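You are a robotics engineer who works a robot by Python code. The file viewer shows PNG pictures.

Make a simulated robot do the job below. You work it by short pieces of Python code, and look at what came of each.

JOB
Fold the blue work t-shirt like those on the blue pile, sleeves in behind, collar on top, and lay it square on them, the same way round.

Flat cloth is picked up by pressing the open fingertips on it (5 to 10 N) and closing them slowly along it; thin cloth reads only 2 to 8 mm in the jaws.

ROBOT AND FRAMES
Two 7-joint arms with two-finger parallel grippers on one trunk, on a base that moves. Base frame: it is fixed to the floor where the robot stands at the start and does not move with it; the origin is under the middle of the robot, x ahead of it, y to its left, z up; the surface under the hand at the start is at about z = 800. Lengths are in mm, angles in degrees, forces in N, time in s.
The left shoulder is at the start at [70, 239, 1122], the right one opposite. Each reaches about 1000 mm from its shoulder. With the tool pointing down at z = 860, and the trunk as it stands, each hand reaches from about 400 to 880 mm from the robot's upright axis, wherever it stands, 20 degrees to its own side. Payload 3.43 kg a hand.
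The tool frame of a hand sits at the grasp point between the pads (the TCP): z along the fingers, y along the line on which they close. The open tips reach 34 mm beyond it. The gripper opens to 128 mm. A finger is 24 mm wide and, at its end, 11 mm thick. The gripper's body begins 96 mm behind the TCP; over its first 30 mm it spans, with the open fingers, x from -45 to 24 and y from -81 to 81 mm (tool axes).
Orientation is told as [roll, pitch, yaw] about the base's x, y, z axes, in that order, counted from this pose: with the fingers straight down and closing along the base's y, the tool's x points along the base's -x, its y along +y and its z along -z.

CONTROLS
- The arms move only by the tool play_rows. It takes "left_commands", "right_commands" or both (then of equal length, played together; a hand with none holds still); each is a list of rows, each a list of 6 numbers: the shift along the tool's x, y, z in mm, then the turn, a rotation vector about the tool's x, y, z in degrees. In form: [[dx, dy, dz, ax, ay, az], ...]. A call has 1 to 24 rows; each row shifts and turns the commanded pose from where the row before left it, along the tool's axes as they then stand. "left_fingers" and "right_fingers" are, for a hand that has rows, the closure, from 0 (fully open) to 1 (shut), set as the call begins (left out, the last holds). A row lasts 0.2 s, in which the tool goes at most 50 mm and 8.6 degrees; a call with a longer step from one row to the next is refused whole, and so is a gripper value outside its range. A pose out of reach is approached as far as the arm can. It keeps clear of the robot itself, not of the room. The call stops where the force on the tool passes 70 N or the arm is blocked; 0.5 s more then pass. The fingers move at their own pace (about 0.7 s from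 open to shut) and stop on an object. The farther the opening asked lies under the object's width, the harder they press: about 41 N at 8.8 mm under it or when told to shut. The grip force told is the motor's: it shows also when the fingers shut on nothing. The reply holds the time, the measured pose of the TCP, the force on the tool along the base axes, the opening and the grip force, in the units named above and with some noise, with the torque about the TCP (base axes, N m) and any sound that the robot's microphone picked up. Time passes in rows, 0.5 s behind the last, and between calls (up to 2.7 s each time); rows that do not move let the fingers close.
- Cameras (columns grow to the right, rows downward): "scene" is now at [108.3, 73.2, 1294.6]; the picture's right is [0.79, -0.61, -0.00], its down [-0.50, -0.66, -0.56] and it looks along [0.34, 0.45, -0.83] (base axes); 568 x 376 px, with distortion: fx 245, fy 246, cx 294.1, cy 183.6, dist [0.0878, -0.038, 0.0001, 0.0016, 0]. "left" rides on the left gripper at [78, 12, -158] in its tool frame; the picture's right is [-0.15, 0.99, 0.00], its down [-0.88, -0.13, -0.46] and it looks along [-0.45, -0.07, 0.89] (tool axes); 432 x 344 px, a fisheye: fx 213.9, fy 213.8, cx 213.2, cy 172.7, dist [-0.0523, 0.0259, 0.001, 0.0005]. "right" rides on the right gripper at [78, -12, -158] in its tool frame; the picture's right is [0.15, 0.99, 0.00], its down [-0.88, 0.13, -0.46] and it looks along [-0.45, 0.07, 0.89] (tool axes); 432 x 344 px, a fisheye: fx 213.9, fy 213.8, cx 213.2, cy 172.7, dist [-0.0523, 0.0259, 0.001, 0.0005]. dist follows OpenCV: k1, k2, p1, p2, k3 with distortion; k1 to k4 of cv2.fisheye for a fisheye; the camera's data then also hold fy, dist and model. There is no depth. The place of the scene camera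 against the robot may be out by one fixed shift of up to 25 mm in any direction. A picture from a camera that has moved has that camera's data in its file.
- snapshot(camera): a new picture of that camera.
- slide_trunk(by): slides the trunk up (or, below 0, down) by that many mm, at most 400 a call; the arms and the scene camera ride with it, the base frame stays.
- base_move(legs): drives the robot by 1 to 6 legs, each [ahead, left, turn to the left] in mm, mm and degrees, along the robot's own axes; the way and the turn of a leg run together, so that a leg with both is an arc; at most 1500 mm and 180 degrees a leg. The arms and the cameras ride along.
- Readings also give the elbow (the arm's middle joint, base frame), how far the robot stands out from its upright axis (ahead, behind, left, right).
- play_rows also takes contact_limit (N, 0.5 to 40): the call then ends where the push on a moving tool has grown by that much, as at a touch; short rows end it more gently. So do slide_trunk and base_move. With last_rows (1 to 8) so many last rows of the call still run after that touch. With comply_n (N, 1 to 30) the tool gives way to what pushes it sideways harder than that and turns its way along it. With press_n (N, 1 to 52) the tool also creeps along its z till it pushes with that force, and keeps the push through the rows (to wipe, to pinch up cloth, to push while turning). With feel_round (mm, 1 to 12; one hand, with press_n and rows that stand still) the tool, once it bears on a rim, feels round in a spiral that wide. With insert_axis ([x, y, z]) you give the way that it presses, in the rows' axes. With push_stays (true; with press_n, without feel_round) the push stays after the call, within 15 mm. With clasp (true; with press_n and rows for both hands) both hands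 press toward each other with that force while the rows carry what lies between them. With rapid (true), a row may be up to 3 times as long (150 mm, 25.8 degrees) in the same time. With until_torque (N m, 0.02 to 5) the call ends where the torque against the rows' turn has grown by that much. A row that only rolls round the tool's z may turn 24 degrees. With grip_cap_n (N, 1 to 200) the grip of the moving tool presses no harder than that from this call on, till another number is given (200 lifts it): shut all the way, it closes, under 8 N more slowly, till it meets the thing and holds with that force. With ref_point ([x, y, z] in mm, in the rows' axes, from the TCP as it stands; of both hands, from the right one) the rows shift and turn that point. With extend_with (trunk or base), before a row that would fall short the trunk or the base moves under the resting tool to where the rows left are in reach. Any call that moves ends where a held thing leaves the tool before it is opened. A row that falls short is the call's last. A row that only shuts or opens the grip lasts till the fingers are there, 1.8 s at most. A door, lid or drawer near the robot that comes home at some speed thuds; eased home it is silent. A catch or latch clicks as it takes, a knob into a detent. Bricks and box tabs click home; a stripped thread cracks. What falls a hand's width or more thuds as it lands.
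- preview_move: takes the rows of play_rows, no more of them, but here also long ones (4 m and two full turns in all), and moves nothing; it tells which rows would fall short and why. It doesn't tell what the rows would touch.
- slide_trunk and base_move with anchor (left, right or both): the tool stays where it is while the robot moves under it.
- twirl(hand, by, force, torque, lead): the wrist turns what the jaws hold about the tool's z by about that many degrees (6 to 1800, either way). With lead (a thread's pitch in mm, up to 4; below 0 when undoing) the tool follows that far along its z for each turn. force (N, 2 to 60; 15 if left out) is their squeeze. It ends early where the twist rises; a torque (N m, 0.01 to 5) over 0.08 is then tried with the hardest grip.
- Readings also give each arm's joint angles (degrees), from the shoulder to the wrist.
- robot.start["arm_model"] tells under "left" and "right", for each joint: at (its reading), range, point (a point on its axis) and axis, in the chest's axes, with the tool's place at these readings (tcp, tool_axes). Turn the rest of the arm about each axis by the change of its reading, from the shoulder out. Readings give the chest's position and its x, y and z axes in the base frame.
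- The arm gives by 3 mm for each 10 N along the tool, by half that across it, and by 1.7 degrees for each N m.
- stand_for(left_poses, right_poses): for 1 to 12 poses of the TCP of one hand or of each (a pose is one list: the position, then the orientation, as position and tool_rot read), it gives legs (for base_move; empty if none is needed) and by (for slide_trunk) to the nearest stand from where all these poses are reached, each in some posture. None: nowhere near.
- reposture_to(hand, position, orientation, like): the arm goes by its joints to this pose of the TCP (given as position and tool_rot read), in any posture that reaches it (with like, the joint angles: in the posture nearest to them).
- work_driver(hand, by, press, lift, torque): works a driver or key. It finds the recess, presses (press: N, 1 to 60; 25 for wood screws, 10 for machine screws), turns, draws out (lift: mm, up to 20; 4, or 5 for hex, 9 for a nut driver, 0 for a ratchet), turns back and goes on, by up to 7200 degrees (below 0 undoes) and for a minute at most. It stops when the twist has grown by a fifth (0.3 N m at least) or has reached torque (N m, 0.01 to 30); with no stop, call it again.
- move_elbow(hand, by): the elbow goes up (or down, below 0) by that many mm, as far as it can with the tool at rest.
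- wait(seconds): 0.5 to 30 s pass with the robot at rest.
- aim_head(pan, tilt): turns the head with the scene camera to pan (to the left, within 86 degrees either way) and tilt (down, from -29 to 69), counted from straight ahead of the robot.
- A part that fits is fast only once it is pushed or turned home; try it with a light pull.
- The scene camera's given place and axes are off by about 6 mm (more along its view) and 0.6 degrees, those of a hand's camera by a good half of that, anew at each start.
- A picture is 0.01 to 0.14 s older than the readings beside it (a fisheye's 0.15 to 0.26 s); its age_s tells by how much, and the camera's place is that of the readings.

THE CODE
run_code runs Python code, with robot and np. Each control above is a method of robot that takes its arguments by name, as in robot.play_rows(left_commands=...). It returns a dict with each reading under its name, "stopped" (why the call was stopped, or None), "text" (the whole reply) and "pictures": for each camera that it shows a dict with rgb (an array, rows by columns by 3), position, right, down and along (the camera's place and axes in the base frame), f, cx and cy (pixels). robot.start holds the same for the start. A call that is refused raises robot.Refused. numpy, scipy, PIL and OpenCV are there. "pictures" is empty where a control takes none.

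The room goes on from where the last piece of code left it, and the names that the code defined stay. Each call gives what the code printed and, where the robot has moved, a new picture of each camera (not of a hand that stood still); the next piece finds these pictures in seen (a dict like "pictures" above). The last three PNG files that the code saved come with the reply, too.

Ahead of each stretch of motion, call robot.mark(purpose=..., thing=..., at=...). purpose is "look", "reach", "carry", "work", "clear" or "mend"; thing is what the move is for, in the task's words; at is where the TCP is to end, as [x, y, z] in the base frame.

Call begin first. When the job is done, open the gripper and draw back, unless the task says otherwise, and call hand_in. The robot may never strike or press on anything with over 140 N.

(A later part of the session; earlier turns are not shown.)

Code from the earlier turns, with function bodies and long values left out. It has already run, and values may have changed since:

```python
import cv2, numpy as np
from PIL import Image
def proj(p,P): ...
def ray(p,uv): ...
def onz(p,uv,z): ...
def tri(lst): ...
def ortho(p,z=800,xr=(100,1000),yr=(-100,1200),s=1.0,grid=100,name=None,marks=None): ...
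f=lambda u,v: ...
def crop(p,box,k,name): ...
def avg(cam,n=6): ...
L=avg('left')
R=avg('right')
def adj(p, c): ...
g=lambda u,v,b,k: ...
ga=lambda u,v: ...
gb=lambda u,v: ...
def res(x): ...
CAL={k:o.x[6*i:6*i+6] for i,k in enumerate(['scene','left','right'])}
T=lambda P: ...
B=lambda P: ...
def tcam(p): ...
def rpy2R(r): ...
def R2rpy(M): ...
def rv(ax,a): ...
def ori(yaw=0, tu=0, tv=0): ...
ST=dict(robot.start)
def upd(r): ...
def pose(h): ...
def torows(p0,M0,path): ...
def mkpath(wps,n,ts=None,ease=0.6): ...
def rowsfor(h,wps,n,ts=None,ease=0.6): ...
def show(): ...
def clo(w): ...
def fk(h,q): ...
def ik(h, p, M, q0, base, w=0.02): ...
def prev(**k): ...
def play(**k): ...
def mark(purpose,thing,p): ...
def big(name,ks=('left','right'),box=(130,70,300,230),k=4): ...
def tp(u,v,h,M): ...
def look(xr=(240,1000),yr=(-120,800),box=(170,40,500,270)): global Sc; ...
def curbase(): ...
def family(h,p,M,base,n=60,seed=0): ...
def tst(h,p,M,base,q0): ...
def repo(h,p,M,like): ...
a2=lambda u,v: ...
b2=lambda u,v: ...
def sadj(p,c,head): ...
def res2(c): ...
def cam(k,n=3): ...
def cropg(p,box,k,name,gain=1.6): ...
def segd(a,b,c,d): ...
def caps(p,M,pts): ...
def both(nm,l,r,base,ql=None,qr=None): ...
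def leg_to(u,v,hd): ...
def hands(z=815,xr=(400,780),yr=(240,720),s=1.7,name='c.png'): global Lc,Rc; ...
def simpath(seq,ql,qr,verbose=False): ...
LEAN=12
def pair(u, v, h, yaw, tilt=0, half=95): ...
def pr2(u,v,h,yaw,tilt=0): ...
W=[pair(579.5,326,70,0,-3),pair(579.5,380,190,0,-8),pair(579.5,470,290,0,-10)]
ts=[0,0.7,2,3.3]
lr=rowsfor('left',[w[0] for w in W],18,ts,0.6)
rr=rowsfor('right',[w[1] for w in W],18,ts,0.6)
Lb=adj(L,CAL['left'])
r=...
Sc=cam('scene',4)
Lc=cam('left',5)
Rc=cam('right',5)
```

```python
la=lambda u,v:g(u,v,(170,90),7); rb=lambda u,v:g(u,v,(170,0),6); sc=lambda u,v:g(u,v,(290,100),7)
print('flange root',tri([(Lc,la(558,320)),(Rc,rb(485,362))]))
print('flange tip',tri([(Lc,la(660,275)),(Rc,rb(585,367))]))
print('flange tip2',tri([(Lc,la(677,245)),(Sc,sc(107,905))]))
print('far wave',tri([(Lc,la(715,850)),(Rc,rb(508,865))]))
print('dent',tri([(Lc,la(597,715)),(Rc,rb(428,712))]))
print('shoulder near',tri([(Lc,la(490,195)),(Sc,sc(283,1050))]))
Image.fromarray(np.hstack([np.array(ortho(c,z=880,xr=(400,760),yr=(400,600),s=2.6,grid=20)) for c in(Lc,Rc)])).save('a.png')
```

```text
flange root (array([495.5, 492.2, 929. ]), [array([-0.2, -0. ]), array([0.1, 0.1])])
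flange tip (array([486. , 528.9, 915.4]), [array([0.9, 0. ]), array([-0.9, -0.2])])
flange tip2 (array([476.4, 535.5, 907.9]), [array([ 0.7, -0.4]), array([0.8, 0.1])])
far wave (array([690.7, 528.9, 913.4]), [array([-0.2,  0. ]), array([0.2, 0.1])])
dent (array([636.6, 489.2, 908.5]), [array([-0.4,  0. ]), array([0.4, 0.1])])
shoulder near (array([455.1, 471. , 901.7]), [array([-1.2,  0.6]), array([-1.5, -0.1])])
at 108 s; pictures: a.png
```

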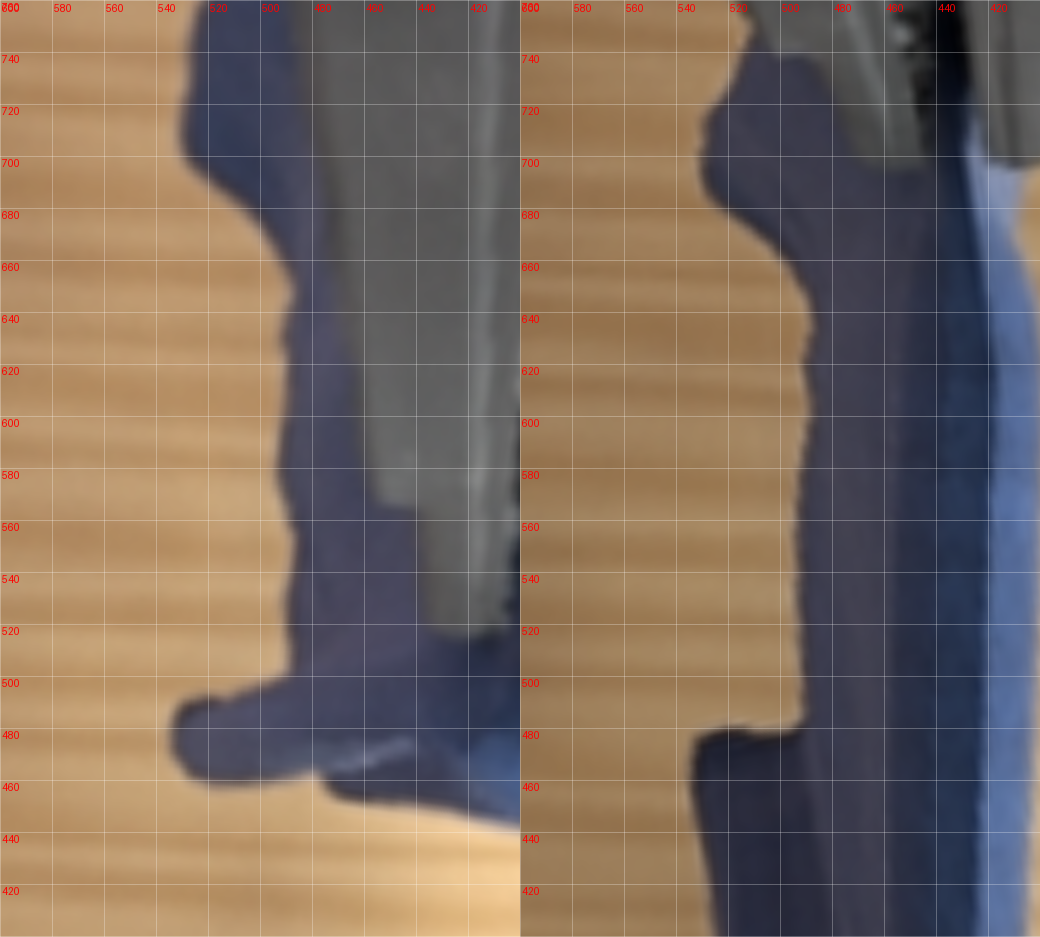

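```python
lg=leg_to(212,372,24);print(lg)
mark('carry','blue work t-shirt',[625,560,1237])
r=upd(robot.base_move(legs=[lg]));show()
b0=curbase()
def pair2(u,v,h,yaw,tilt=0,dyl=0,half=95):
    Rz=rv([0,0,1],yaw); M=Rz@ori(0,-LEAN,tilt); Ml=rv([0,0,1],yaw+dyl)@ori(0,-LEAN,tilt); d=Rz@[half,0,0]
    return tp(u-d[0],v-d[1],h,Ml),tp(u+d[0],v+d[1],h,M)
W=[pair2(660,690,402,-15,-12),pair2(560,810,400,-55,-15,8),pair2(470,885,395,-90,-18,18)]
ts=[0,1,2.2,3.4]
PL=mkpath([pose('left')]+[w[0] for w in W],24,ts,0.7);PR=mkpath([pose('right')]+[w[1] for w in W],24,ts,0.7)
simpath([(a,b,b0) for a,b in list(zip(PL,PR))[2::3]],ST['left_joint angles'],ST['right_joint angles'],True)
lr=torows(*pose('left'),PL);rr=torows(*pose('right'),PR);prev(left_commands=lr,right_commands=rr)
```

```text
[152.4727256737085, -65.54942561482935, 14.0]
left T [ 618.6  562.7 1238.8] rpy [-10.5  11.7  11.7] F [ 2.1 -0.2 -0.8] open 6.9 grip 25.8 elb [ 461.6  887.4 1419. ] q [116.  22. -87. 104. 131. -89.  74.]
right T [ 804.7  608.4 1240. ] rpy [-10.2  11.6  11.5] F [-1.2 -1.7 -1.6] open 6.5 grip 24.4 elb [ 722.5  340.2 1431. ] q [ 118.    4. -106.   58.  -53.  108. -117.]
t 110.4 stopped None base [212.9 371.9] 23.700000000000003 chest z 1235.6
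[ 610.  600. 1238.] [114.  26. -86. 105. 131. -94.  65.] 0 elb [ 447.  910. 1404.] | [ 117.    0. -107.   52.  -52.  109. -112.] 0 [ 715.  361. 1423.] gap 37
[ 593.  663. 1238.] [ 112.   33.  -85.  105.  130. -101.   50.] 0 elb [ 420.  943. 1384.] | [ 117.   -3. -108.   49.  -48.  108. -101.] 0 [ 706.  380. 1420.] gap 35
[ 570.  740. 1237.] [ 110.   39.  -82.  104.  128. -110.   30.] 0 elb [ 383.  975. 1362.] | [ 117.   -5. -108.   49.  -43.  105.  -83.] 0 [ 696.  393. 1422.] gap 37
[ 540.  827. 1236.] [ 120.   47.  -97.  102.  127. -112.    1.] 0 elb [ 317.  995. 1390.] | [ 120.   -5. -109.   58.  -36.   95.  -58.] 0 [ 686.  390. 1442.] gap 41
[ 514.  895. 1234.] [ 130.   51. -113.  100.  124. -112.  -26.] 0 elb [ 271.  997. 1416.] | [ 125.   -6. -110.   68.  -29.   83.  -35.] 0 [ 666.  390. 1470.] gap 45
[ 497.  939. 1232.] [ 135.   52. -122.   99.  120. -112.  -44.] 0 elb [ 248.  996. 1427.] | [ 130.   -8. -112.   75.  -24.   71.  -17.] 0 [ 639.  395. 1496.] gap 51
[ 487.  966. 1230.] [ 137.   53. -126.   99.  117. -112.  -56.] 0 elb [ 236.  997. 1431.] | [ 134.  -11. -112.   80.  -20.   63.   -4.] 0 [ 609.  402. 1517.] gap 57
[ 482.  976. 1229.] [ 138.   53. -127.   99.  115. -112.  -62.] 0 elb [ 230.  997. 1431.] | [ 137.  -13. -113.   83.  -18.   58.    4.] 0 [ 587.  408. 1530.] gap 61
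every row is in reach
at 111 s; pictures: scene, right, left
```

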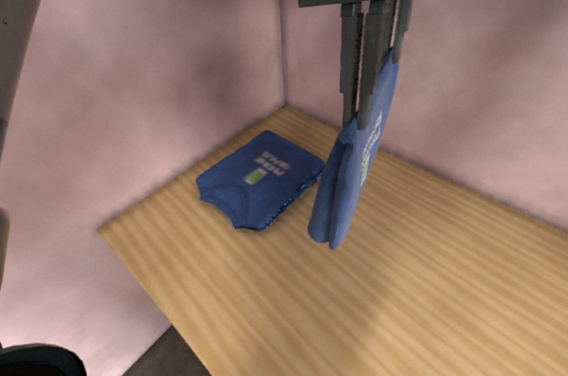

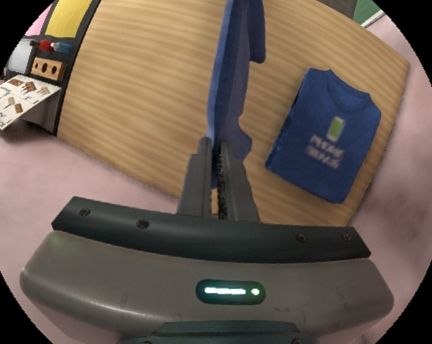

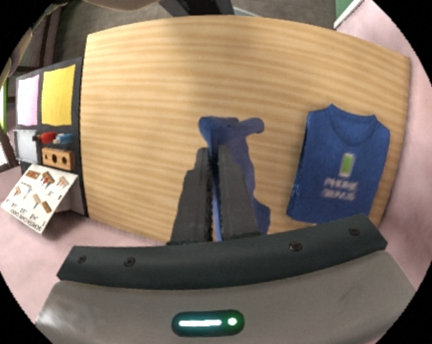

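```python
Sc=cam('scene',6);Lc=cam('left',4);Rc=cam('right',4);A4=Sc
Image.fromarray(np.hstack([np.array(ortho(c,z=833,xr=(460,920),yr=(690,1110),s=1.3,grid=20)) for c in(Sc,Lc,Rc)])).save('a.png')
for q3 in(-110,-125):
    q0=np.array(ST['left_joint angles']);q0[2]=q3;q0[0]+=(-87-q3)*0.6
    q,e,pts=ik('left',*pose('left'),q0,b0,w=0.05);print('start',np.round(q),pts[3])
    lay=[pair2(500,885,340,-90,-18),pair2(600,872,270,-90,-18),pair2(700,872,190,-90,-15),pair2(790,872,110,-90,-10),pair2(835,872,55,-90,-8),pair2(890,872,50,-90,12)]
    simpath([(a,b,b0) for a,b in list(zip(PL,PR))[2::3]+lay],q,ST['right_joint angles'],True)
```

```text
start [ 125.   22. -100.  104.  138.  -82.   66.] [ 437.4  872.3 1469. ]
[ 610.  600. 1238.] [124.  26. -99. 105. 137. -86.  57.] 0 elb [ 423.  897. 1456.] | [ 117.    0. -107.   52.  -52.  109. -112.] 0 [ 715.  361. 1423.] gap 37
[ 593.  663. 1238.] [122.  32. -98. 105. 135. -93.  43.] 0 elb [ 397.  932. 1435.] | [ 117.   -3. -108.   49.  -48.  108. -101.] 0 [ 706.  380. 1420.] gap 35
[ 570.  740. 1237.] [ 120.   40.  -97.  104.  132. -103.   24.] 0 elb [ 362.  966. 1410.] | [ 117.   -5. -108.   49.  -43.  105.  -83.] 0 [ 696.  393. 1422.] gap 37
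[ 540.  827. 1236.] [ 120.   47.  -97.  102.  127. -112.    1.] 0 elb [ 317.  995. 1390.] | [ 120.   -5. -109.   58.  -36.   95.  -58.] 0 [ 686.  390. 1442.] gap 41
[ 514.  895. 1234.] [ 130.   51. -113.  100.  124. -112.  -26.] 0 elb [ 271.  997. 1416.] | [ 125.   -6. -110.   68.  -29.   83.  -35.] 0 [ 666.  390. 1470.] gap 45
[ 497.  939. 1232.] [ 135.   52. -122.   99.  120. -112.  -44.] 0 elb [ 248.  996. 1427.] | [ 130.   -8. -112.   75.  -24.   71.  -17.] 0 [ 639.  395. 1496.] gap 51
[ 487.  966. 1230.] [ 137.   53. -126.   99.  117. -112.  -56.] 0 elb [ 236.  997. 1431.] | [ 134.  -11. -112.   80.  -20.   63.   -4.] 0 [ 609.  402. 1517.] gap 57
[ 482.  976. 1229.] [ 138.   53. -127.   99.  115. -112.  -62.] 0 elb [ 230.  997. 1431.] | [ 137.  -13. -113.   83.  -18.   58.    4.] 0 [ 587.  408. 1530.] gap 61
[ 510.  973. 1174.] [ 133.   52. -126.  104.  108. -105.  -74.] 0 elb [ 253. 1002. 1415.] | [ 132.  -13. -117.   84.  -21.   53.    1.] 0 [ 612.  416. 1504.] gap 36
[ 610.  960. 1104.] [ 120.   41. -125.   91.  106.  -97.  -75.] 0 elb [ 357.  977. 1392.] | [ 123.   -9. -123.   80.  -25.   53.   -7.] 0 [ 670.  407. 1448.] gap 36
[ 709.  960. 1025.] [ 108.   30. -124.   73.  104.  -89.  -79.] 0 elb [ 444.  941. 1339.] | [ 112.   -8. -129.   69.  -30.   55.  -16.] 0 [ 704.  415. 1377.] gap 36
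[796. 960. 945.] [  96.   19. -123.   51.  103.  -82.  -87.] 0 elb [ 512.  890. 1267.] | [ 102.   -9. -133.   53.  -34.   57.  -25.] 0 [ 716.  431. 1299.] gap 36
[840. 960. 890.] [  87.   10. -121.   27.  104.  -80.  -97.] 0 elb [ 554.  829. 1199.] | [  93.  -12. -135.   38.  -36.   60.  -32.] 0 [ 709.  447. 1234.] gap 36
[883. 960. 885.] [  90.   19. -120.   47.   97.  -58.  -81.] 0 elb [ 517.  885. 1222.] | [  98.  -14. -144.   50.  -50.   42.  -17.] 0 [ 703.  453. 1269.] gap 36
start [ 131.   21. -107.  104.  142.  -78.   61.] [ 423.1  857.4 1498.5]
[ 610.  600. 1238.] [ 129.   25. -107.  105.  141.  -82.   53.] 0 elb [ 410.  883. 1485.] | [ 117.    0. -107.   52.  -52.  109. -112.] 0 [ 715.  361. 1423.] gap 37
[ 593.  663. 1238.] [ 127.   31. -106.  105.  138.  -89.   38.] 0 elb [ 385.  920. 1464.] | [ 117.   -3. -108.   49.  -48.  108. -101.] 0 [ 706.  380. 1420.] gap 35
[ 570.  740. 1237.] [ 126.   39. -105.  104.  134.  -99.   20.] 0 elb [ 351.  957. 1438.] | [ 117.   -5. -108.   49.  -43.  105.  -83.] 0 [ 696.  393. 1422.] gap 37
[ 540.  827. 1236.] [ 124.   46. -105.  102.  129. -109.   -2.] 0 elb [ 310.  988. 1411.] | [ 120.   -5. -109.   58.  -36.   95.  -58.] 0 [ 686.  390. 1442.] gap 41
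[ 514.  895. 1234.] [ 130.   51. -113.  100.  124. -112.  -26.] 0 elb [ 271.  997. 1416.] | [ 125.   -6. -110.   68.  -29.   83.  -35.] 0 [ 666.  390. 1470.] gap 45
[ 497.  939. 1232.] [ 135.   52. -122.   99.  120. -112.  -44.] 0 elb [ 248.  996. 1427.] | [ 130.   -8. -112.   75.  -24.   71.  -17.] 0 [ 639.  395. 1496.] gap 51
[ 487.  966. 1230.] [ 137.   53. -126.   99.  117. -112.  -56.] 0 elb [ 236.  997. 1431.] | [ 134.  -11. -112.   80.  -20.   63.   -4.] 0 [ 609.  402. 1517.] gap 57
[ 482.  976. 1229.] [ 138.   53. -127.   99.  115. -112.  -62.] 0 elb [ 230.  997. 1431.] | [ 137.  -13. -113.   83.  -18.   58.    4.] 0 [ 587.  408. 1530.] gap 61
[ 510.  973. 1174.] [ 133.   52. -126.  104.  108. -105.  -74.] 0 elb [ 253. 1002. 1415.] | [ 132.  -13. -117.   84.  -21.   53.    1.] 0 [ 612.  416. 1504.] gap 36
[ 610.  960. 1104.] [ 120.   41. -125.   91.  106.  -97.  -75.] 0 elb [ 357.  977. 1392.] | [ 123.   -9. -123.   80.  -25.   53.   -7.] 0 [ 670.  407. 1448.] gap 36
[ 709.  960. 1025.] [ 108.   30. -124.   73.  104.  -89.  -79.] 0 elb [ 444.  941. 1339.] | [ 112.   -8. -129.   69.  -30.   55.  -16.] 0 [ 704.  415. 1377.] gap 36
[796. 960. 945.] [  96.   19. -123.   51.  103.  -82.  -87.] 0 elb [ 512.  890. 1267.] | [ 102.   -9. -133.   53.  -34.   57.  -25.] 0 [ 716.  431. 1299.] gap 36
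[840. 960. 890.] [  87.   10. -121.   27.  104.  -80.  -97.] 0 elb [ 554.  829. 1199.] | [  93.  -12. -135.   38.  -36.   60.  -32.] 0 [ 709.  447. 1234.] gap 36
[883. 960. 885.] [  90.   19. -120.   47.   97.  -58.  -81.] 0 elb [ 517.  885. 1222.] | [  98.  -14. -144.   50.  -50.   42.  -17.] 0 [ 703.  453. 1269.] gap 36
at 113 s; pictures: a.png
```

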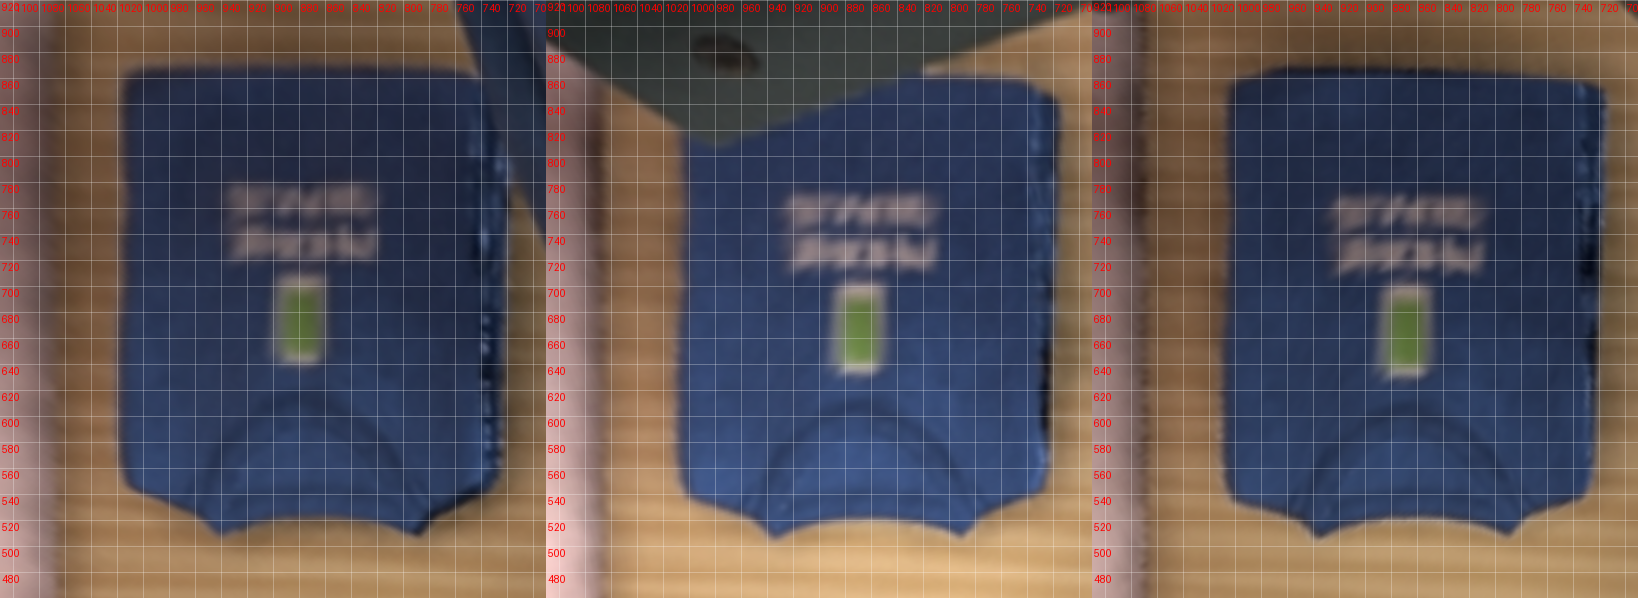

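```python
mark('carry','blue work t-shirt',[482,976,1229])
r=upd(robot.move_elbow(hand='left',by=115));show()
W=[pair2(660,690,402,-15,-12),pair2(560,805,400,-55,-17,8),pair2(468,884,392,-90,-22,18)]
PL=mkpath([pose('left')]+[w[0] for w in W],24,ts,0.7);PR=mkpath([pose('right')]+[w[1] for w in W],24,ts,0.7)
w_,ev,ql,qr=simpath([(a,b,b0) for a,b in list(zip(PL,PR))[2::3]],ST['left_joint angles'],ST['right_joint angles'],True)
lr=torows(*pose('left'),PL);rr=torows(*pose('right'),PR)
t=robot.preview_move(left_commands=lr,right_commands=rr)['text'];print(t,ev)
if 'every row' in t and ev<985:
    r=play(left_commands=lr,right_commands=rr);show()
    Sc=cam('scene',4);cropg(Sc,(60,0,400,300),4,'a.png',1.4)
```

```text
left T [ 620.   563.6 1238.3] rpy [-10.6  11.7  11.8] F [ 1.9 -0.4 -1.3] open 6.9 grip 25.3 elb [ 405.7  835.9 1531. ] q [ 137.   18. -115.  104.  148.  -73.   55.]
right T [ 805.9  609.  1238.9] rpy [-10.2  11.7  11.5] F [-1.1 -1.5 -0.7] open 6.5 grip 24.4 elb [ 722.5  340.2 1431. ] q [ 118.    4. -106.   58.  -53.  108. -117.]
t 114.2 stopped None base [212.7 371.8] 23.700000000000003 chest z 1236.4
[ 611.  601. 1238.] [ 135.   23. -115.  104.  146.  -78.   47.] 0 elb [ 397.  864. 1515.] | [ 117.   -0. -107.   51.  -52.  109. -112.] 0 [ 715.  362. 1422.] gap 37
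[ 594.  663. 1238.] [ 133.   29. -115.  105.  142.  -85.   33.] 0 elb [ 373.  903. 1494.] | [ 117.   -3. -108.   48.  -48.  108. -101.] 0 [ 705.  381. 1419.] gap 36
[ 570.  740. 1237.] [ 132.   37. -114.  104.  138.  -94.   15.] 0 elb [ 342.  942. 1468.] | [ 117.   -5. -108.   49.  -43.  105.  -83.] 0 [ 696.  394. 1422.] gap 37
[ 540.  823. 1236.] [ 130.   45. -114.  102.  132. -104.   -6.] 0 elb [ 304.  976. 1439.] | [ 120.   -5. -109.   57.  -35.   96.  -58.] 0 [ 687.  391. 1440.] gap 41
[ 515.  891. 1234.] [ 130.   50. -114.   99.  126. -112.  -26.] 0 elb [ 276.  994. 1420.] | [ 124.   -6. -110.   67.  -28.   84.  -35.] 0 [ 669.  390. 1466.] gap 47
[ 498.  936. 1231.] [ 135.   50. -124.   98.  123. -112.  -45.] 0 elb [ 257.  991. 1435.] | [ 128.   -8. -111.   75.  -23.   73.  -18.] 0 [ 647.  394. 1488.] gap 54
[ 487.  964. 1228.] [ 138.   51. -129.   97.  120. -112.  -58.] 0 elb [ 247.  990. 1440.] | [ 132.  -10. -112.   80.  -19.   63.   -5.] 0 [ 621.  401. 1508.] gap 61
[ 482.  976. 1225.] [ 139.   51. -131.   97.  118. -112.  -64.] 0 elb [ 243.  990. 1441.] | [ 135.  -12. -113.   82.  -16.   58.    2.] 0 [ 602.  406. 1520.] gap 65
every row is in reach 994.157507319423
at 115 s; pictures: scene
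```

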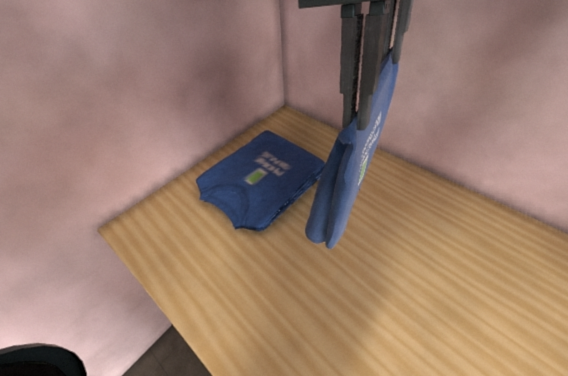

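```python
for t1,t2,t3,h in[(-18,-28,-32,385),(-22,-34,-38,385),(-20,-32,-30,380)]:
    W=[pair2(665,690,400,-15,t1),pair2(575,800,394,-55,t2,8),pair2(475,882,h,-90,t3,18)]
    PL=mkpath([pose('left')]+[w[0] for w in W],24,ts,0.7);PR=mkpath([pose('right')]+[w[1] for w in W],24,ts,0.7)
    lay=[pair2(500,882,335,-90,t3,18),pair2(600,872,265,-90,-26,10),pair2(700,869,185,-90,-18),pair2(790,869,105,-90,-10),pair2(835,869,55,-90,-6)]
    print(t1,t2,t3);w_,ev,ql,qr=simpath([(a,b,b0) for a,b in list(zip(PL,PR))[8::3]+lay],ST['left_joint angles'],ST['right_joint angles'],True)
    lr=torows(*pose('left'),PL);rr=torows(*pose('right'),PR)
    print(robot.preview_move(left_commands=lr,right_commands=rr)['text'],ev)
```

```text
-18 -28 -32
[ 578.  743. 1233.] [ 129.   38. -113.  100.  141.  -95.   12.] 0 elb [ 347.  951. 1451.] | [ 118.  -14. -127.   34.  -29.  112.  -93.] 0 [ 661.  444. 1415.] gap 37
[ 556.  824. 1230.] [ 125.   43. -113.   94.  137. -108.  -10.] 0 elb [ 329.  976. 1421.] | [ 120.  -14. -127.   41.  -19.  107.  -69.] 0 [ 656.  441. 1426.] gap 43
[ 534.  890. 1225.] [ 130.   43. -125.   90.  134. -112.  -36.] 0 elb [ 314.  973. 1437.] | [ 125.  -13. -127.   54.   -9.   94.  -47.] 0 [ 646.  428. 1455.] gap 53
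[ 516.  935. 1221.] [ 135.   42. -135.   89.  131. -112.  -54.] 0 elb [ 304.  965. 1457.] | [ 130.  -12. -127.   67.   -1.   79.  -33.] 0 [ 628.  416. 1487.] gap 62
[ 502.  963. 1218.] [ 137.   42. -140.   89.  127. -112.  -66.] 0 elb [ 297.  964. 1462.] | [ 135.  -13. -126.   76.    5.   66.  -23.] 0 [ 604.  413. 1512.] gap 71
[ 494.  976. 1216.] [ 137.   43. -141.   90.  124. -112.  -71.] 0 elb [ 291.  965. 1463.] | [ 138.  -14. -126.   81.    9.   59.  -17.] 0 [ 586.  414. 1526.] gap 75
[ 519.  976. 1166.] [ 131.   41. -141.   88.  123. -107.  -71.] 0 elb [ 322.  967. 1443.] | [ 133.  -14. -129.   81.    7.   56.  -20.] 0 [ 609.  424. 1499.] gap 75
[ 616.  963. 1097.] [ 121.   32. -137.   80.  119.  -97.  -75.] 0 elb [ 402.  942. 1410.] | [ 126.  -13. -136.   76.    1.   55.  -26.] 0 [ 645.  427. 1457.] gap 54
[ 710.  957. 1019.] [ 111.   25. -135.   70.  113.  -85.  -83.] 0 elb [ 465.  916. 1358.] | [ 117.  -14. -144.   67.   -6.   54.  -31.] 0 [ 672.  441. 1400.] gap 36
[796. 957. 940.] [  99.   17. -132.   51.  112.  -77.  -88.] 0 elb [ 519.  878. 1283.] | [ 105.  -13. -144.   54.  -20.   53.  -31.] 0 [ 701.  446. 1316.] gap 36
[838. 957. 891.] [  91.   11. -131.   35.  112.  -74.  -93.] 0 elb [ 547.  842. 1223.] | [  96.  -13. -144.   43.  -27.   54.  -33.] 0 [ 705.  452. 1257.] gap 36
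every row is in reach 976.0380108146283
-22 -34 -38
[ 578.  745. 1232.] [ 127.   39. -112.   98.  143.  -96.   10.] 0 elb [ 348.  958. 1438.] | [ 121.  -18. -144.   33.  -14.  112.  -98.] 11 [ 640.  461. 1421.] gap 38
[ 557.  826. 1228.] [ 123.   43. -112.   91.  139. -110.  -11.] 0 elb [ 337.  979. 1409.] | [ 121.  -20. -144.   35.   -3.  112.  -76.] 5 [ 633.  469. 1417.] gap 45
[ 537.  892. 1224.] [ 132.   39. -134.   85.  140. -112.  -43.] 0 elb [ 331.  957. 1453.] | [ 125.  -19. -143.   47.    8.  102.  -55.] 0 [ 620.  462. 1445.] gap 56
[ 518.  936. 1219.] [ 135.   37. -144.   84.  136. -112.  -61.] 0 elb [ 329.  945. 1472.] | [ 133.  -19. -142.   63.   18.   86.  -44.] 0 [ 595.  446. 1489.] gap 67
[ 505.  964. 1216.] [ 136.   39. -144.   86.  130. -112.  -69.] 9 elb [ 316.  953. 1468.] | [ 139.  -19. -140.   74.   26.   73.  -36.] 0 [ 567.  438. 1519.] gap 73
[ 497.  977. 1214.] [ 136.   40. -144.   88.  126. -112.  -74.] 11 elb [ 310.  957. 1467.] | [ 142.  -20. -139.   80.   31.   66.  -32.] 0 [ 547.  436. 1533.] gap 78
[ 522.  977. 1164.] [ 129.   37. -144.   84.  126. -110.  -75.] 0 elb [ 348.  956. 1442.] | [ 136.  -20. -141.   79.   29.   63.  -36.] 0 [ 573.  447. 1506.] gap 81
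[ 616.  963. 1097.] [ 122.   31. -140.   80.  120.  -96.  -76.] 0 elb [ 405.  937. 1416.] | [ 129.  -17. -144.   76.   13.   56.  -35.] 0 [ 615.  444. 1472.] gap 54
[ 710.  957. 1019.] [ 112.   24. -137.   70.  115.  -84.  -84.] 0 elb [ 467.  912. 1364.] | [ 117.  -14. -144.   67.   -5.   54.  -32.] 0 [ 671.  442. 1400.] gap 36
[796. 957. 940.] [ 100.   17. -135.   51.  114.  -76.  -88.] 0 elb [ 521.  876. 1287.] | [ 105.  -13. -144.   54.  -20.   53.  -31.] 0 [ 701.  446. 1316.] gap 36
[838. 957. 891.] [  91.   11. -133.   35.  114.  -73.  -94.] 0 elb [ 548.  840. 1225.] | [  96.  -13. -144.   43.  -27.   54.  -33.] 0 [ 705.  452. 1257.] gap 36
right hand would fall short: row 9 (row 9: joint 3, 6 at its end (1 is at the shoulder); short by 6.0 mm and 3.0 degrees; the last pose is in reach with the trunk moved by 100.0 mm; with extend_with the robot looks for a place from which the rows are in reach) 978.8838600611076
-20 -32 -30
[ 578.  744. 1233.] [ 128.   38. -113.   99.  142.  -96.   11.] 0 elb [ 348.  954. 1444.] | [ 121.  -18. -144.   32.  -14.  112.  -99.] 4 [ 641.  461. 1420.] gap 37
[ 557.  825. 1229.] [ 124.   43. -112.   92.  138. -109.  -11.] 0 elb [ 334.  978. 1414.] | [ 121.  -20. -144.   34.   -4.  112.  -76.] 0 [ 633.  469. 1419.] gap 44
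[ 536.  891. 1224.] [ 131.   41. -130.   87.  138. -112.  -40.] 0 elb [ 324.  964. 1447.] | [ 127.  -19. -143.   50.    8.   99.  -56.] 0 [ 616.  456. 1457.] gap 55
[ 517.  935. 1219.] [ 135.   41. -136.   88.  132. -112.  -55.] 0 elb [ 308.  964. 1457.] | [ 136.  -19. -142.   66.   17.   82.  -44.] 0 [ 581.  442. 1505.] gap 63
[ 502.  963. 1214.] [ 136.   43. -138.   90.  126. -112.  -64.] 0 elb [ 293.  969. 1456.] | [ 142.  -20. -139.   76.   23.   69.  -35.] 0 [ 546.  435. 1534.] gap 70
[ 493.  975. 1211.] [ 137.   45. -138.   91.  122. -112.  -69.] 0 elb [ 283.  974. 1453.] | [ 145.  -20. -135.   82.   24.   61.  -28.] 0 [ 531.  430. 1546.] gap 73
[ 518.  975. 1166.] [ 131.   43. -138.   90.  121. -107.  -69.] 0 elb [ 312.  975. 1436.] | [ 140.  -20. -138.   82.   22.   57.  -31.] 0 [ 557.  441. 1523.] gap 73
[ 616.  963. 1097.] [ 120.   33. -135.   80.  117.  -99.  -75.] 0 elb [ 400.  948. 1402.] | [ 129.  -17. -144.   76.   13.   56.  -35.] 0 [ 615.  444. 1472.] gap 54
[ 710.  957. 1019.] [ 110.   26. -132.   70.  111.  -87.  -82.] 0 elb [ 463.  920. 1352.] | [ 117.  -14. -144.   67.   -5.   54.  -32.] 0 [ 671.  442. 1400.] gap 36
[796. 957. 940.] [  99.   18. -130.   51.  110.  -78.  -87.] 0 elb [ 518.  881. 1279.] | [ 105.  -13. -144.   54.  -20.   53.  -31.] 0 [ 701.  446. 1316.] gap 36
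[838. 957. 891.] [  90.   12. -129.   35.  110.  -75.  -93.] 0 elb [ 546.  844. 1221.] | [  96.  -13. -144.   43.  -27.   54.  -33.] 0 [ 705.  452. 1257.] gap 36
every row is in reach 977.5779994473473
at 115 s; pictures: scene
```

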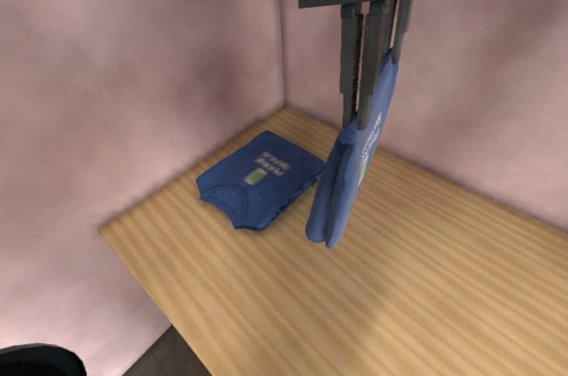

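```python
W=[pair2(665,690,400,-15,-18),pair2(575,800,394,-55,-27,8),pair2(475,884,385,-90,-30,18)]
PL=mkpath([pose('left')]+[w[0] for w in W],24,ts,0.7);PR=mkpath([pose('right')]+[w[1] for w in W],24,ts,0.7)
lr=torows(*pose('left'),PL);rr=torows(*pose('right'),PR)
t=robot.preview_move(left_commands=lr,right_commands=rr)['text'];print(t)
if 'every row' in t:
    mark('carry','blue work t-shirt',W[-1][0][0])
    r=play(left_commands=lr,right_commands=rr);show();print(ST['stands out'])
    Sc=cam('scene',4);cropg(Sc,(60,0,400,300),4,'a.png',1.4)
```

```text
every row is in reach
left T [ 492.4  976.5 1217.6] rpy [-30.6  10.5 -78.2] F [ 0.8 -0.5 -1.2] open 6.7 grip 25.2 elb [ 277.2  981.8 1444. ] q [ 136.   46. -133.   92.  121. -115.  -66.]
right T [ 491.1  780.5 1216.9] rpy [-30.5  10.7 -96. ] F [-0.9 -0.7 -1.5] open 6.5 grip 23.8 elb [ 644.8  397.6 1489. ] q [ 129.   -8. -110.   83.  -16.   58.    2.]
t 120.8 stopped None base [212.7 371.8] 23.700000000000003 chest z 1234.6
[680.0, 300.0, 620.0, 300.0]
at 121 s; pictures: scene, right, left, a.png
```

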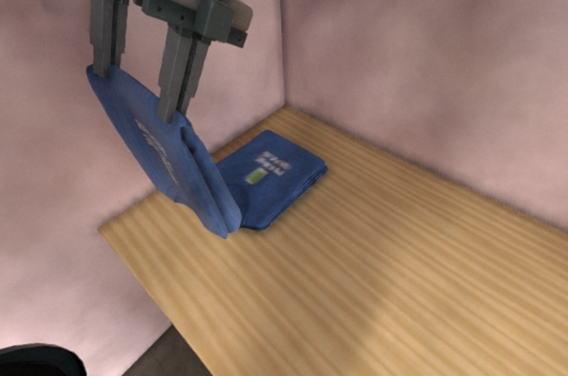

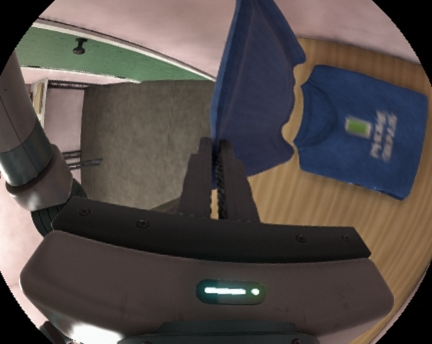

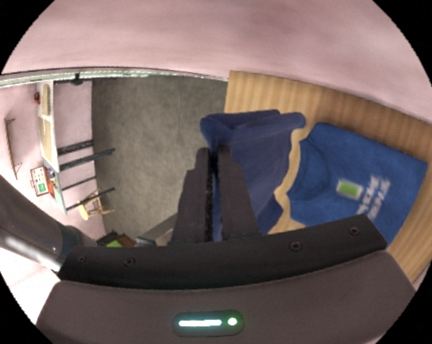

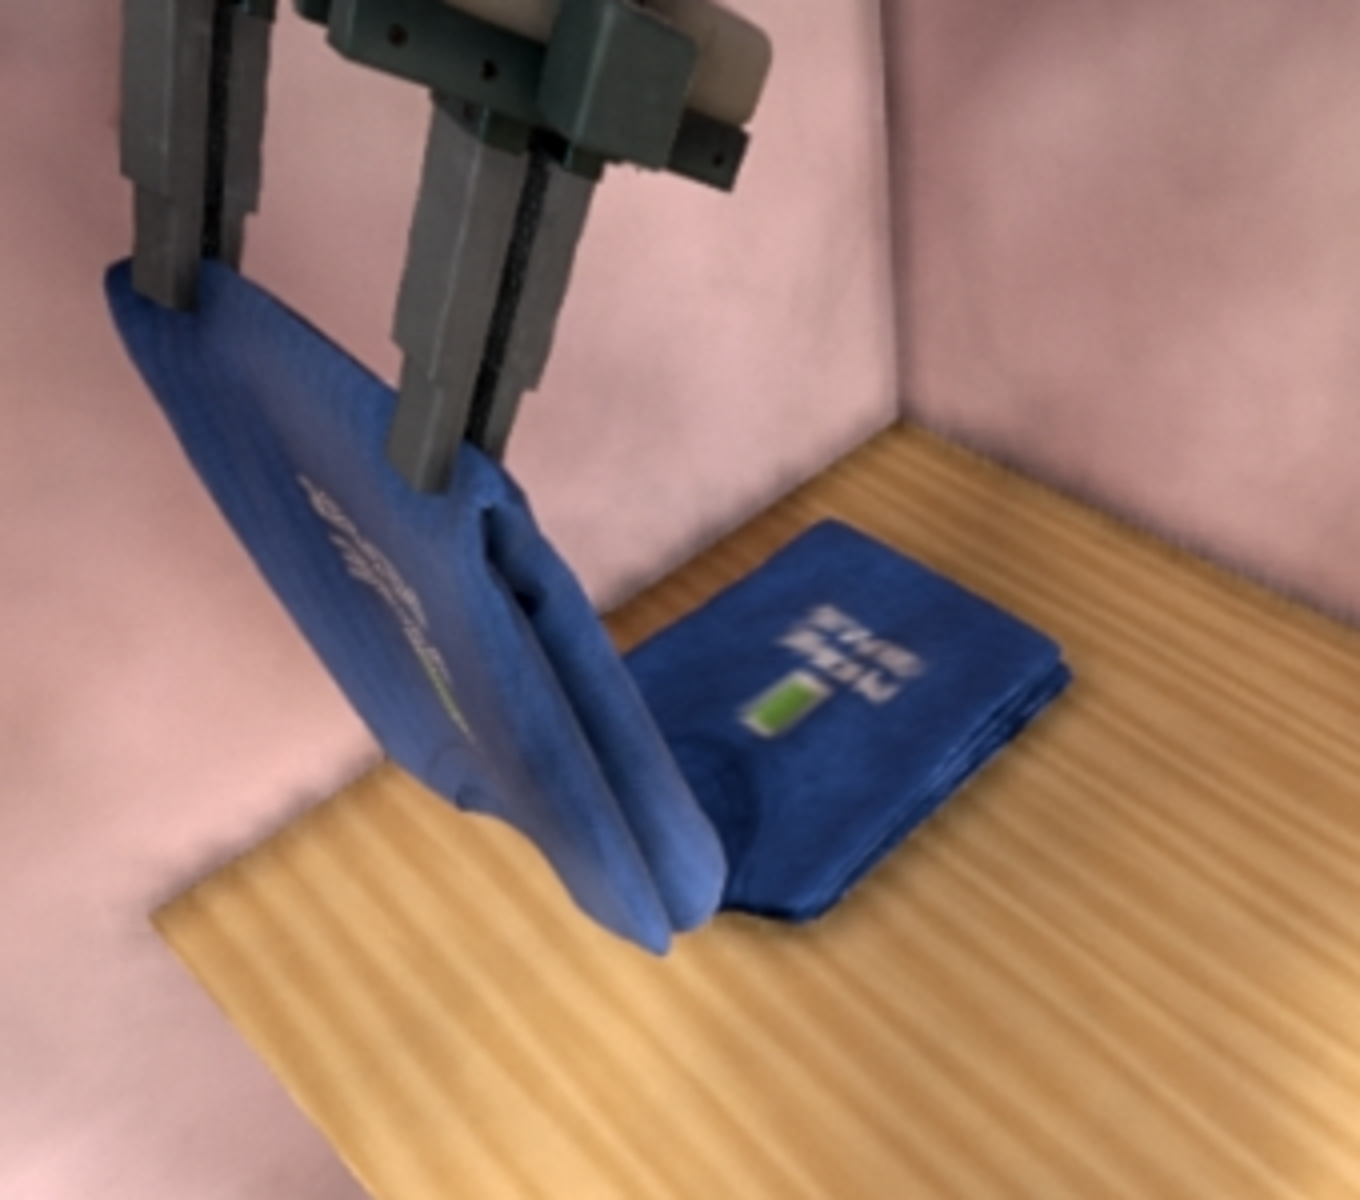

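```python
Lc=cam('left',5);Rc=cam('right',5)
cropg(Lc,(190,90,340,245),7,'a.png',1.8);cropg(Rc,(190,0,340,200),6,'b.png',1.8)
Image.fromarray(np.hstack([np.array(ortho(c,z=890,xr=(400,620),yr=(700,1060),s=2.4,grid=20)) for c in(Lc,Rc)])).save('c.png')
```

```text
at 121 s; pictures: a.png, b.png, c.png
```

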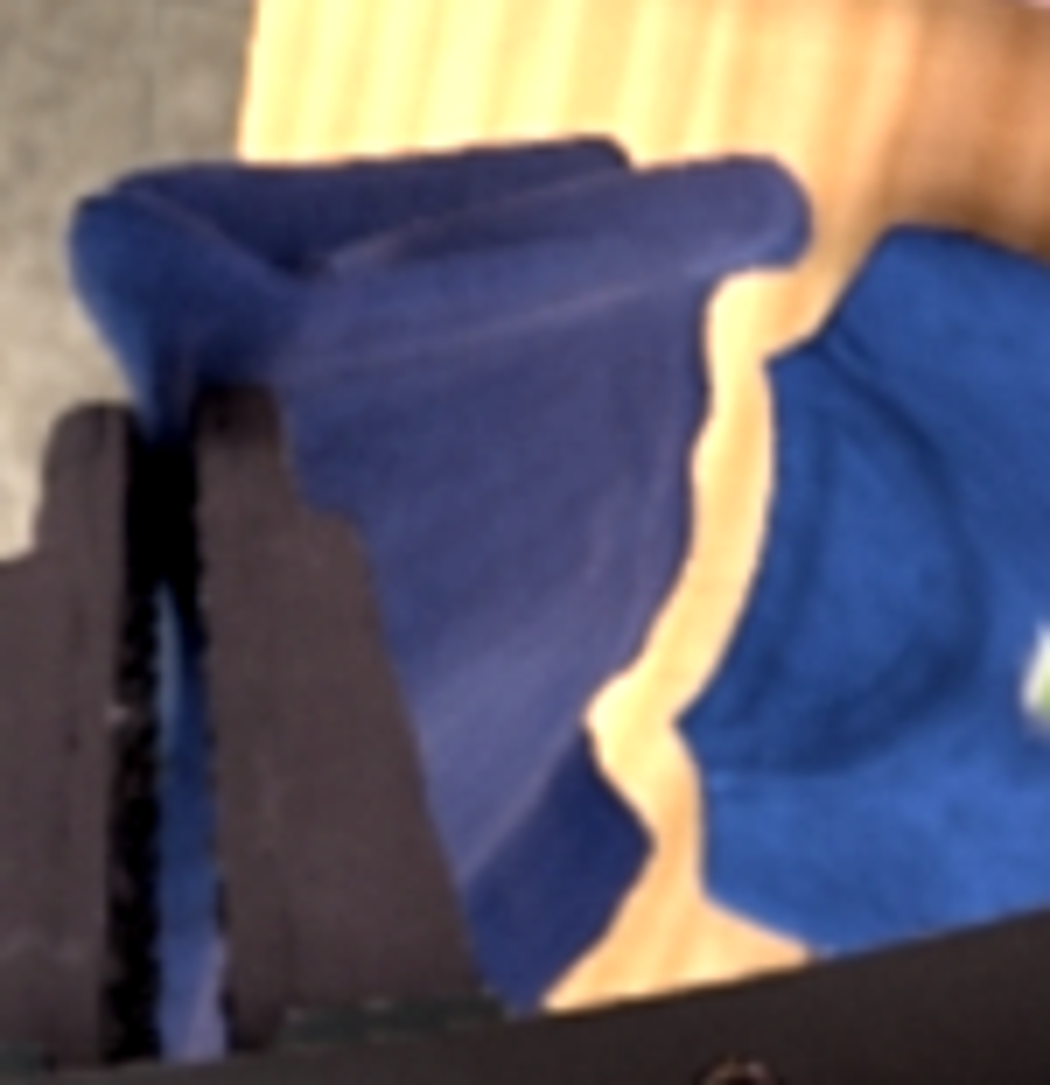

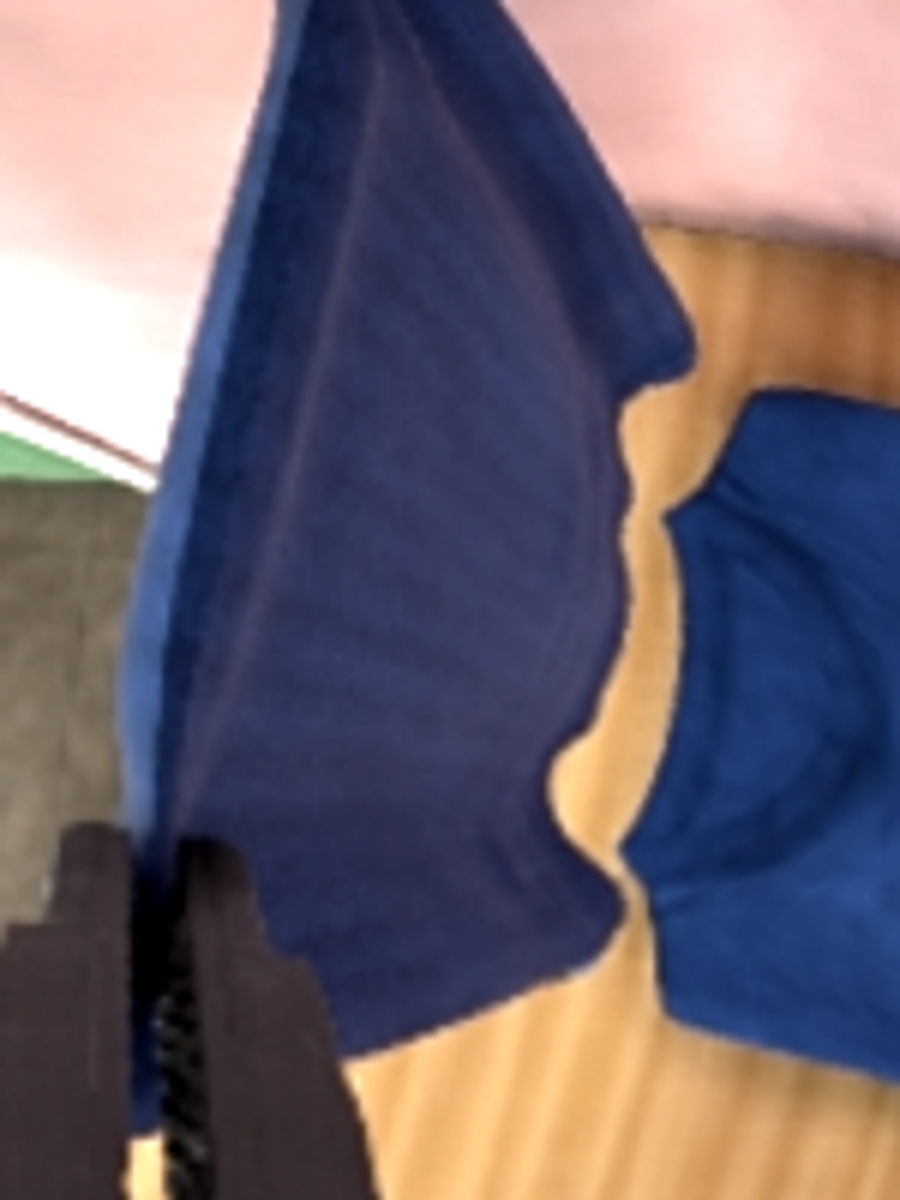

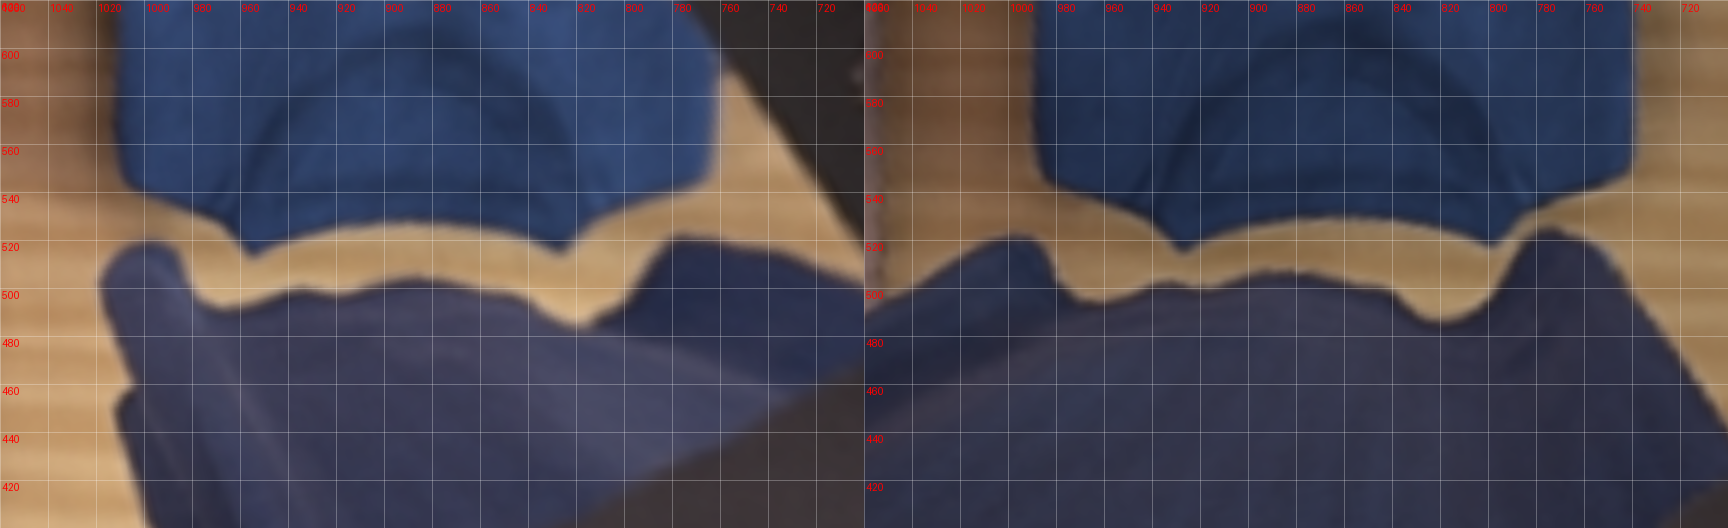

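```python
W=[pair2(500,871,355,-90,-30,18),pair2(525,869,325,-90,-30,18),pair2(600,868,264,-90,-28,16),pair2(680,868,192,-90,-22,10)]
ts=[0,0.9,1.7,3.2,4.8]
PL=mkpath([pose('left')]+[w[0] for w in W],18,ts,0.4);PR=mkpath([pose('right')]+[w[1] for w in W],18,ts,0.4)
w_,ev,ql,qr=simpath([(a,b,b0) for a,b in list(zip(PL,PR))[2::3]],ST['left_joint angles'],ST['right_joint angles'])
lr=torows(*pose('left'),PL);rr=torows(*pose('right'),PR)
t=robot.preview_move(left_commands=lr,right_commands=rr)['text'];print(t,ev)
def plook(z=845):
    global Sc,Lc,Rc
    Sc=cam('scene',5);Lc=cam('left',4);Rc=cam('right',4)
    cropg(Sc,(160,60,360,260),6,'a.png',1.5)
    Image.fromarray(np.hstack([np.array(ortho(c,z=z,xr=(440,920),yr=(690,1070),s=1.4,grid=20)) for c in(Sc,Lc,Rc)])).save('b.png')
if 'every row' in t and ev<995:
    mark('carry','blue work t-shirt onto the blue pile',W[-1][0][0])
    r=play(left_commands=lr,right_commands=rr);show();plook()
```

```text
every row is in reach 977.0374612342968
left T [ 693.3  958.6 1025.4] rpy [-22.2  11.2 -84.4] F [-0.1  0.2 -1.1] open 6.7 grip 24.7 elb [ 458.   928.1 1344. ] q [ 109.   27. -129.   68.  113.  -94.  -75.]
right T [ 692.1  765.  1024.8] rpy [-22.5  10.7 -94.6] F [-1.5 -0.5 -0.7] open 6.3 grip 23.7 elb [ 721.1  400.8 1362. ] q [ 110.   -4. -124.   70.  -30.   58.  -15.]
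t 125.3 stopped None base [212.7 371.8] 23.700000000000003 chest z 1235.8
at 126 s; pictures: scene, right, left, a.png, b.png
```

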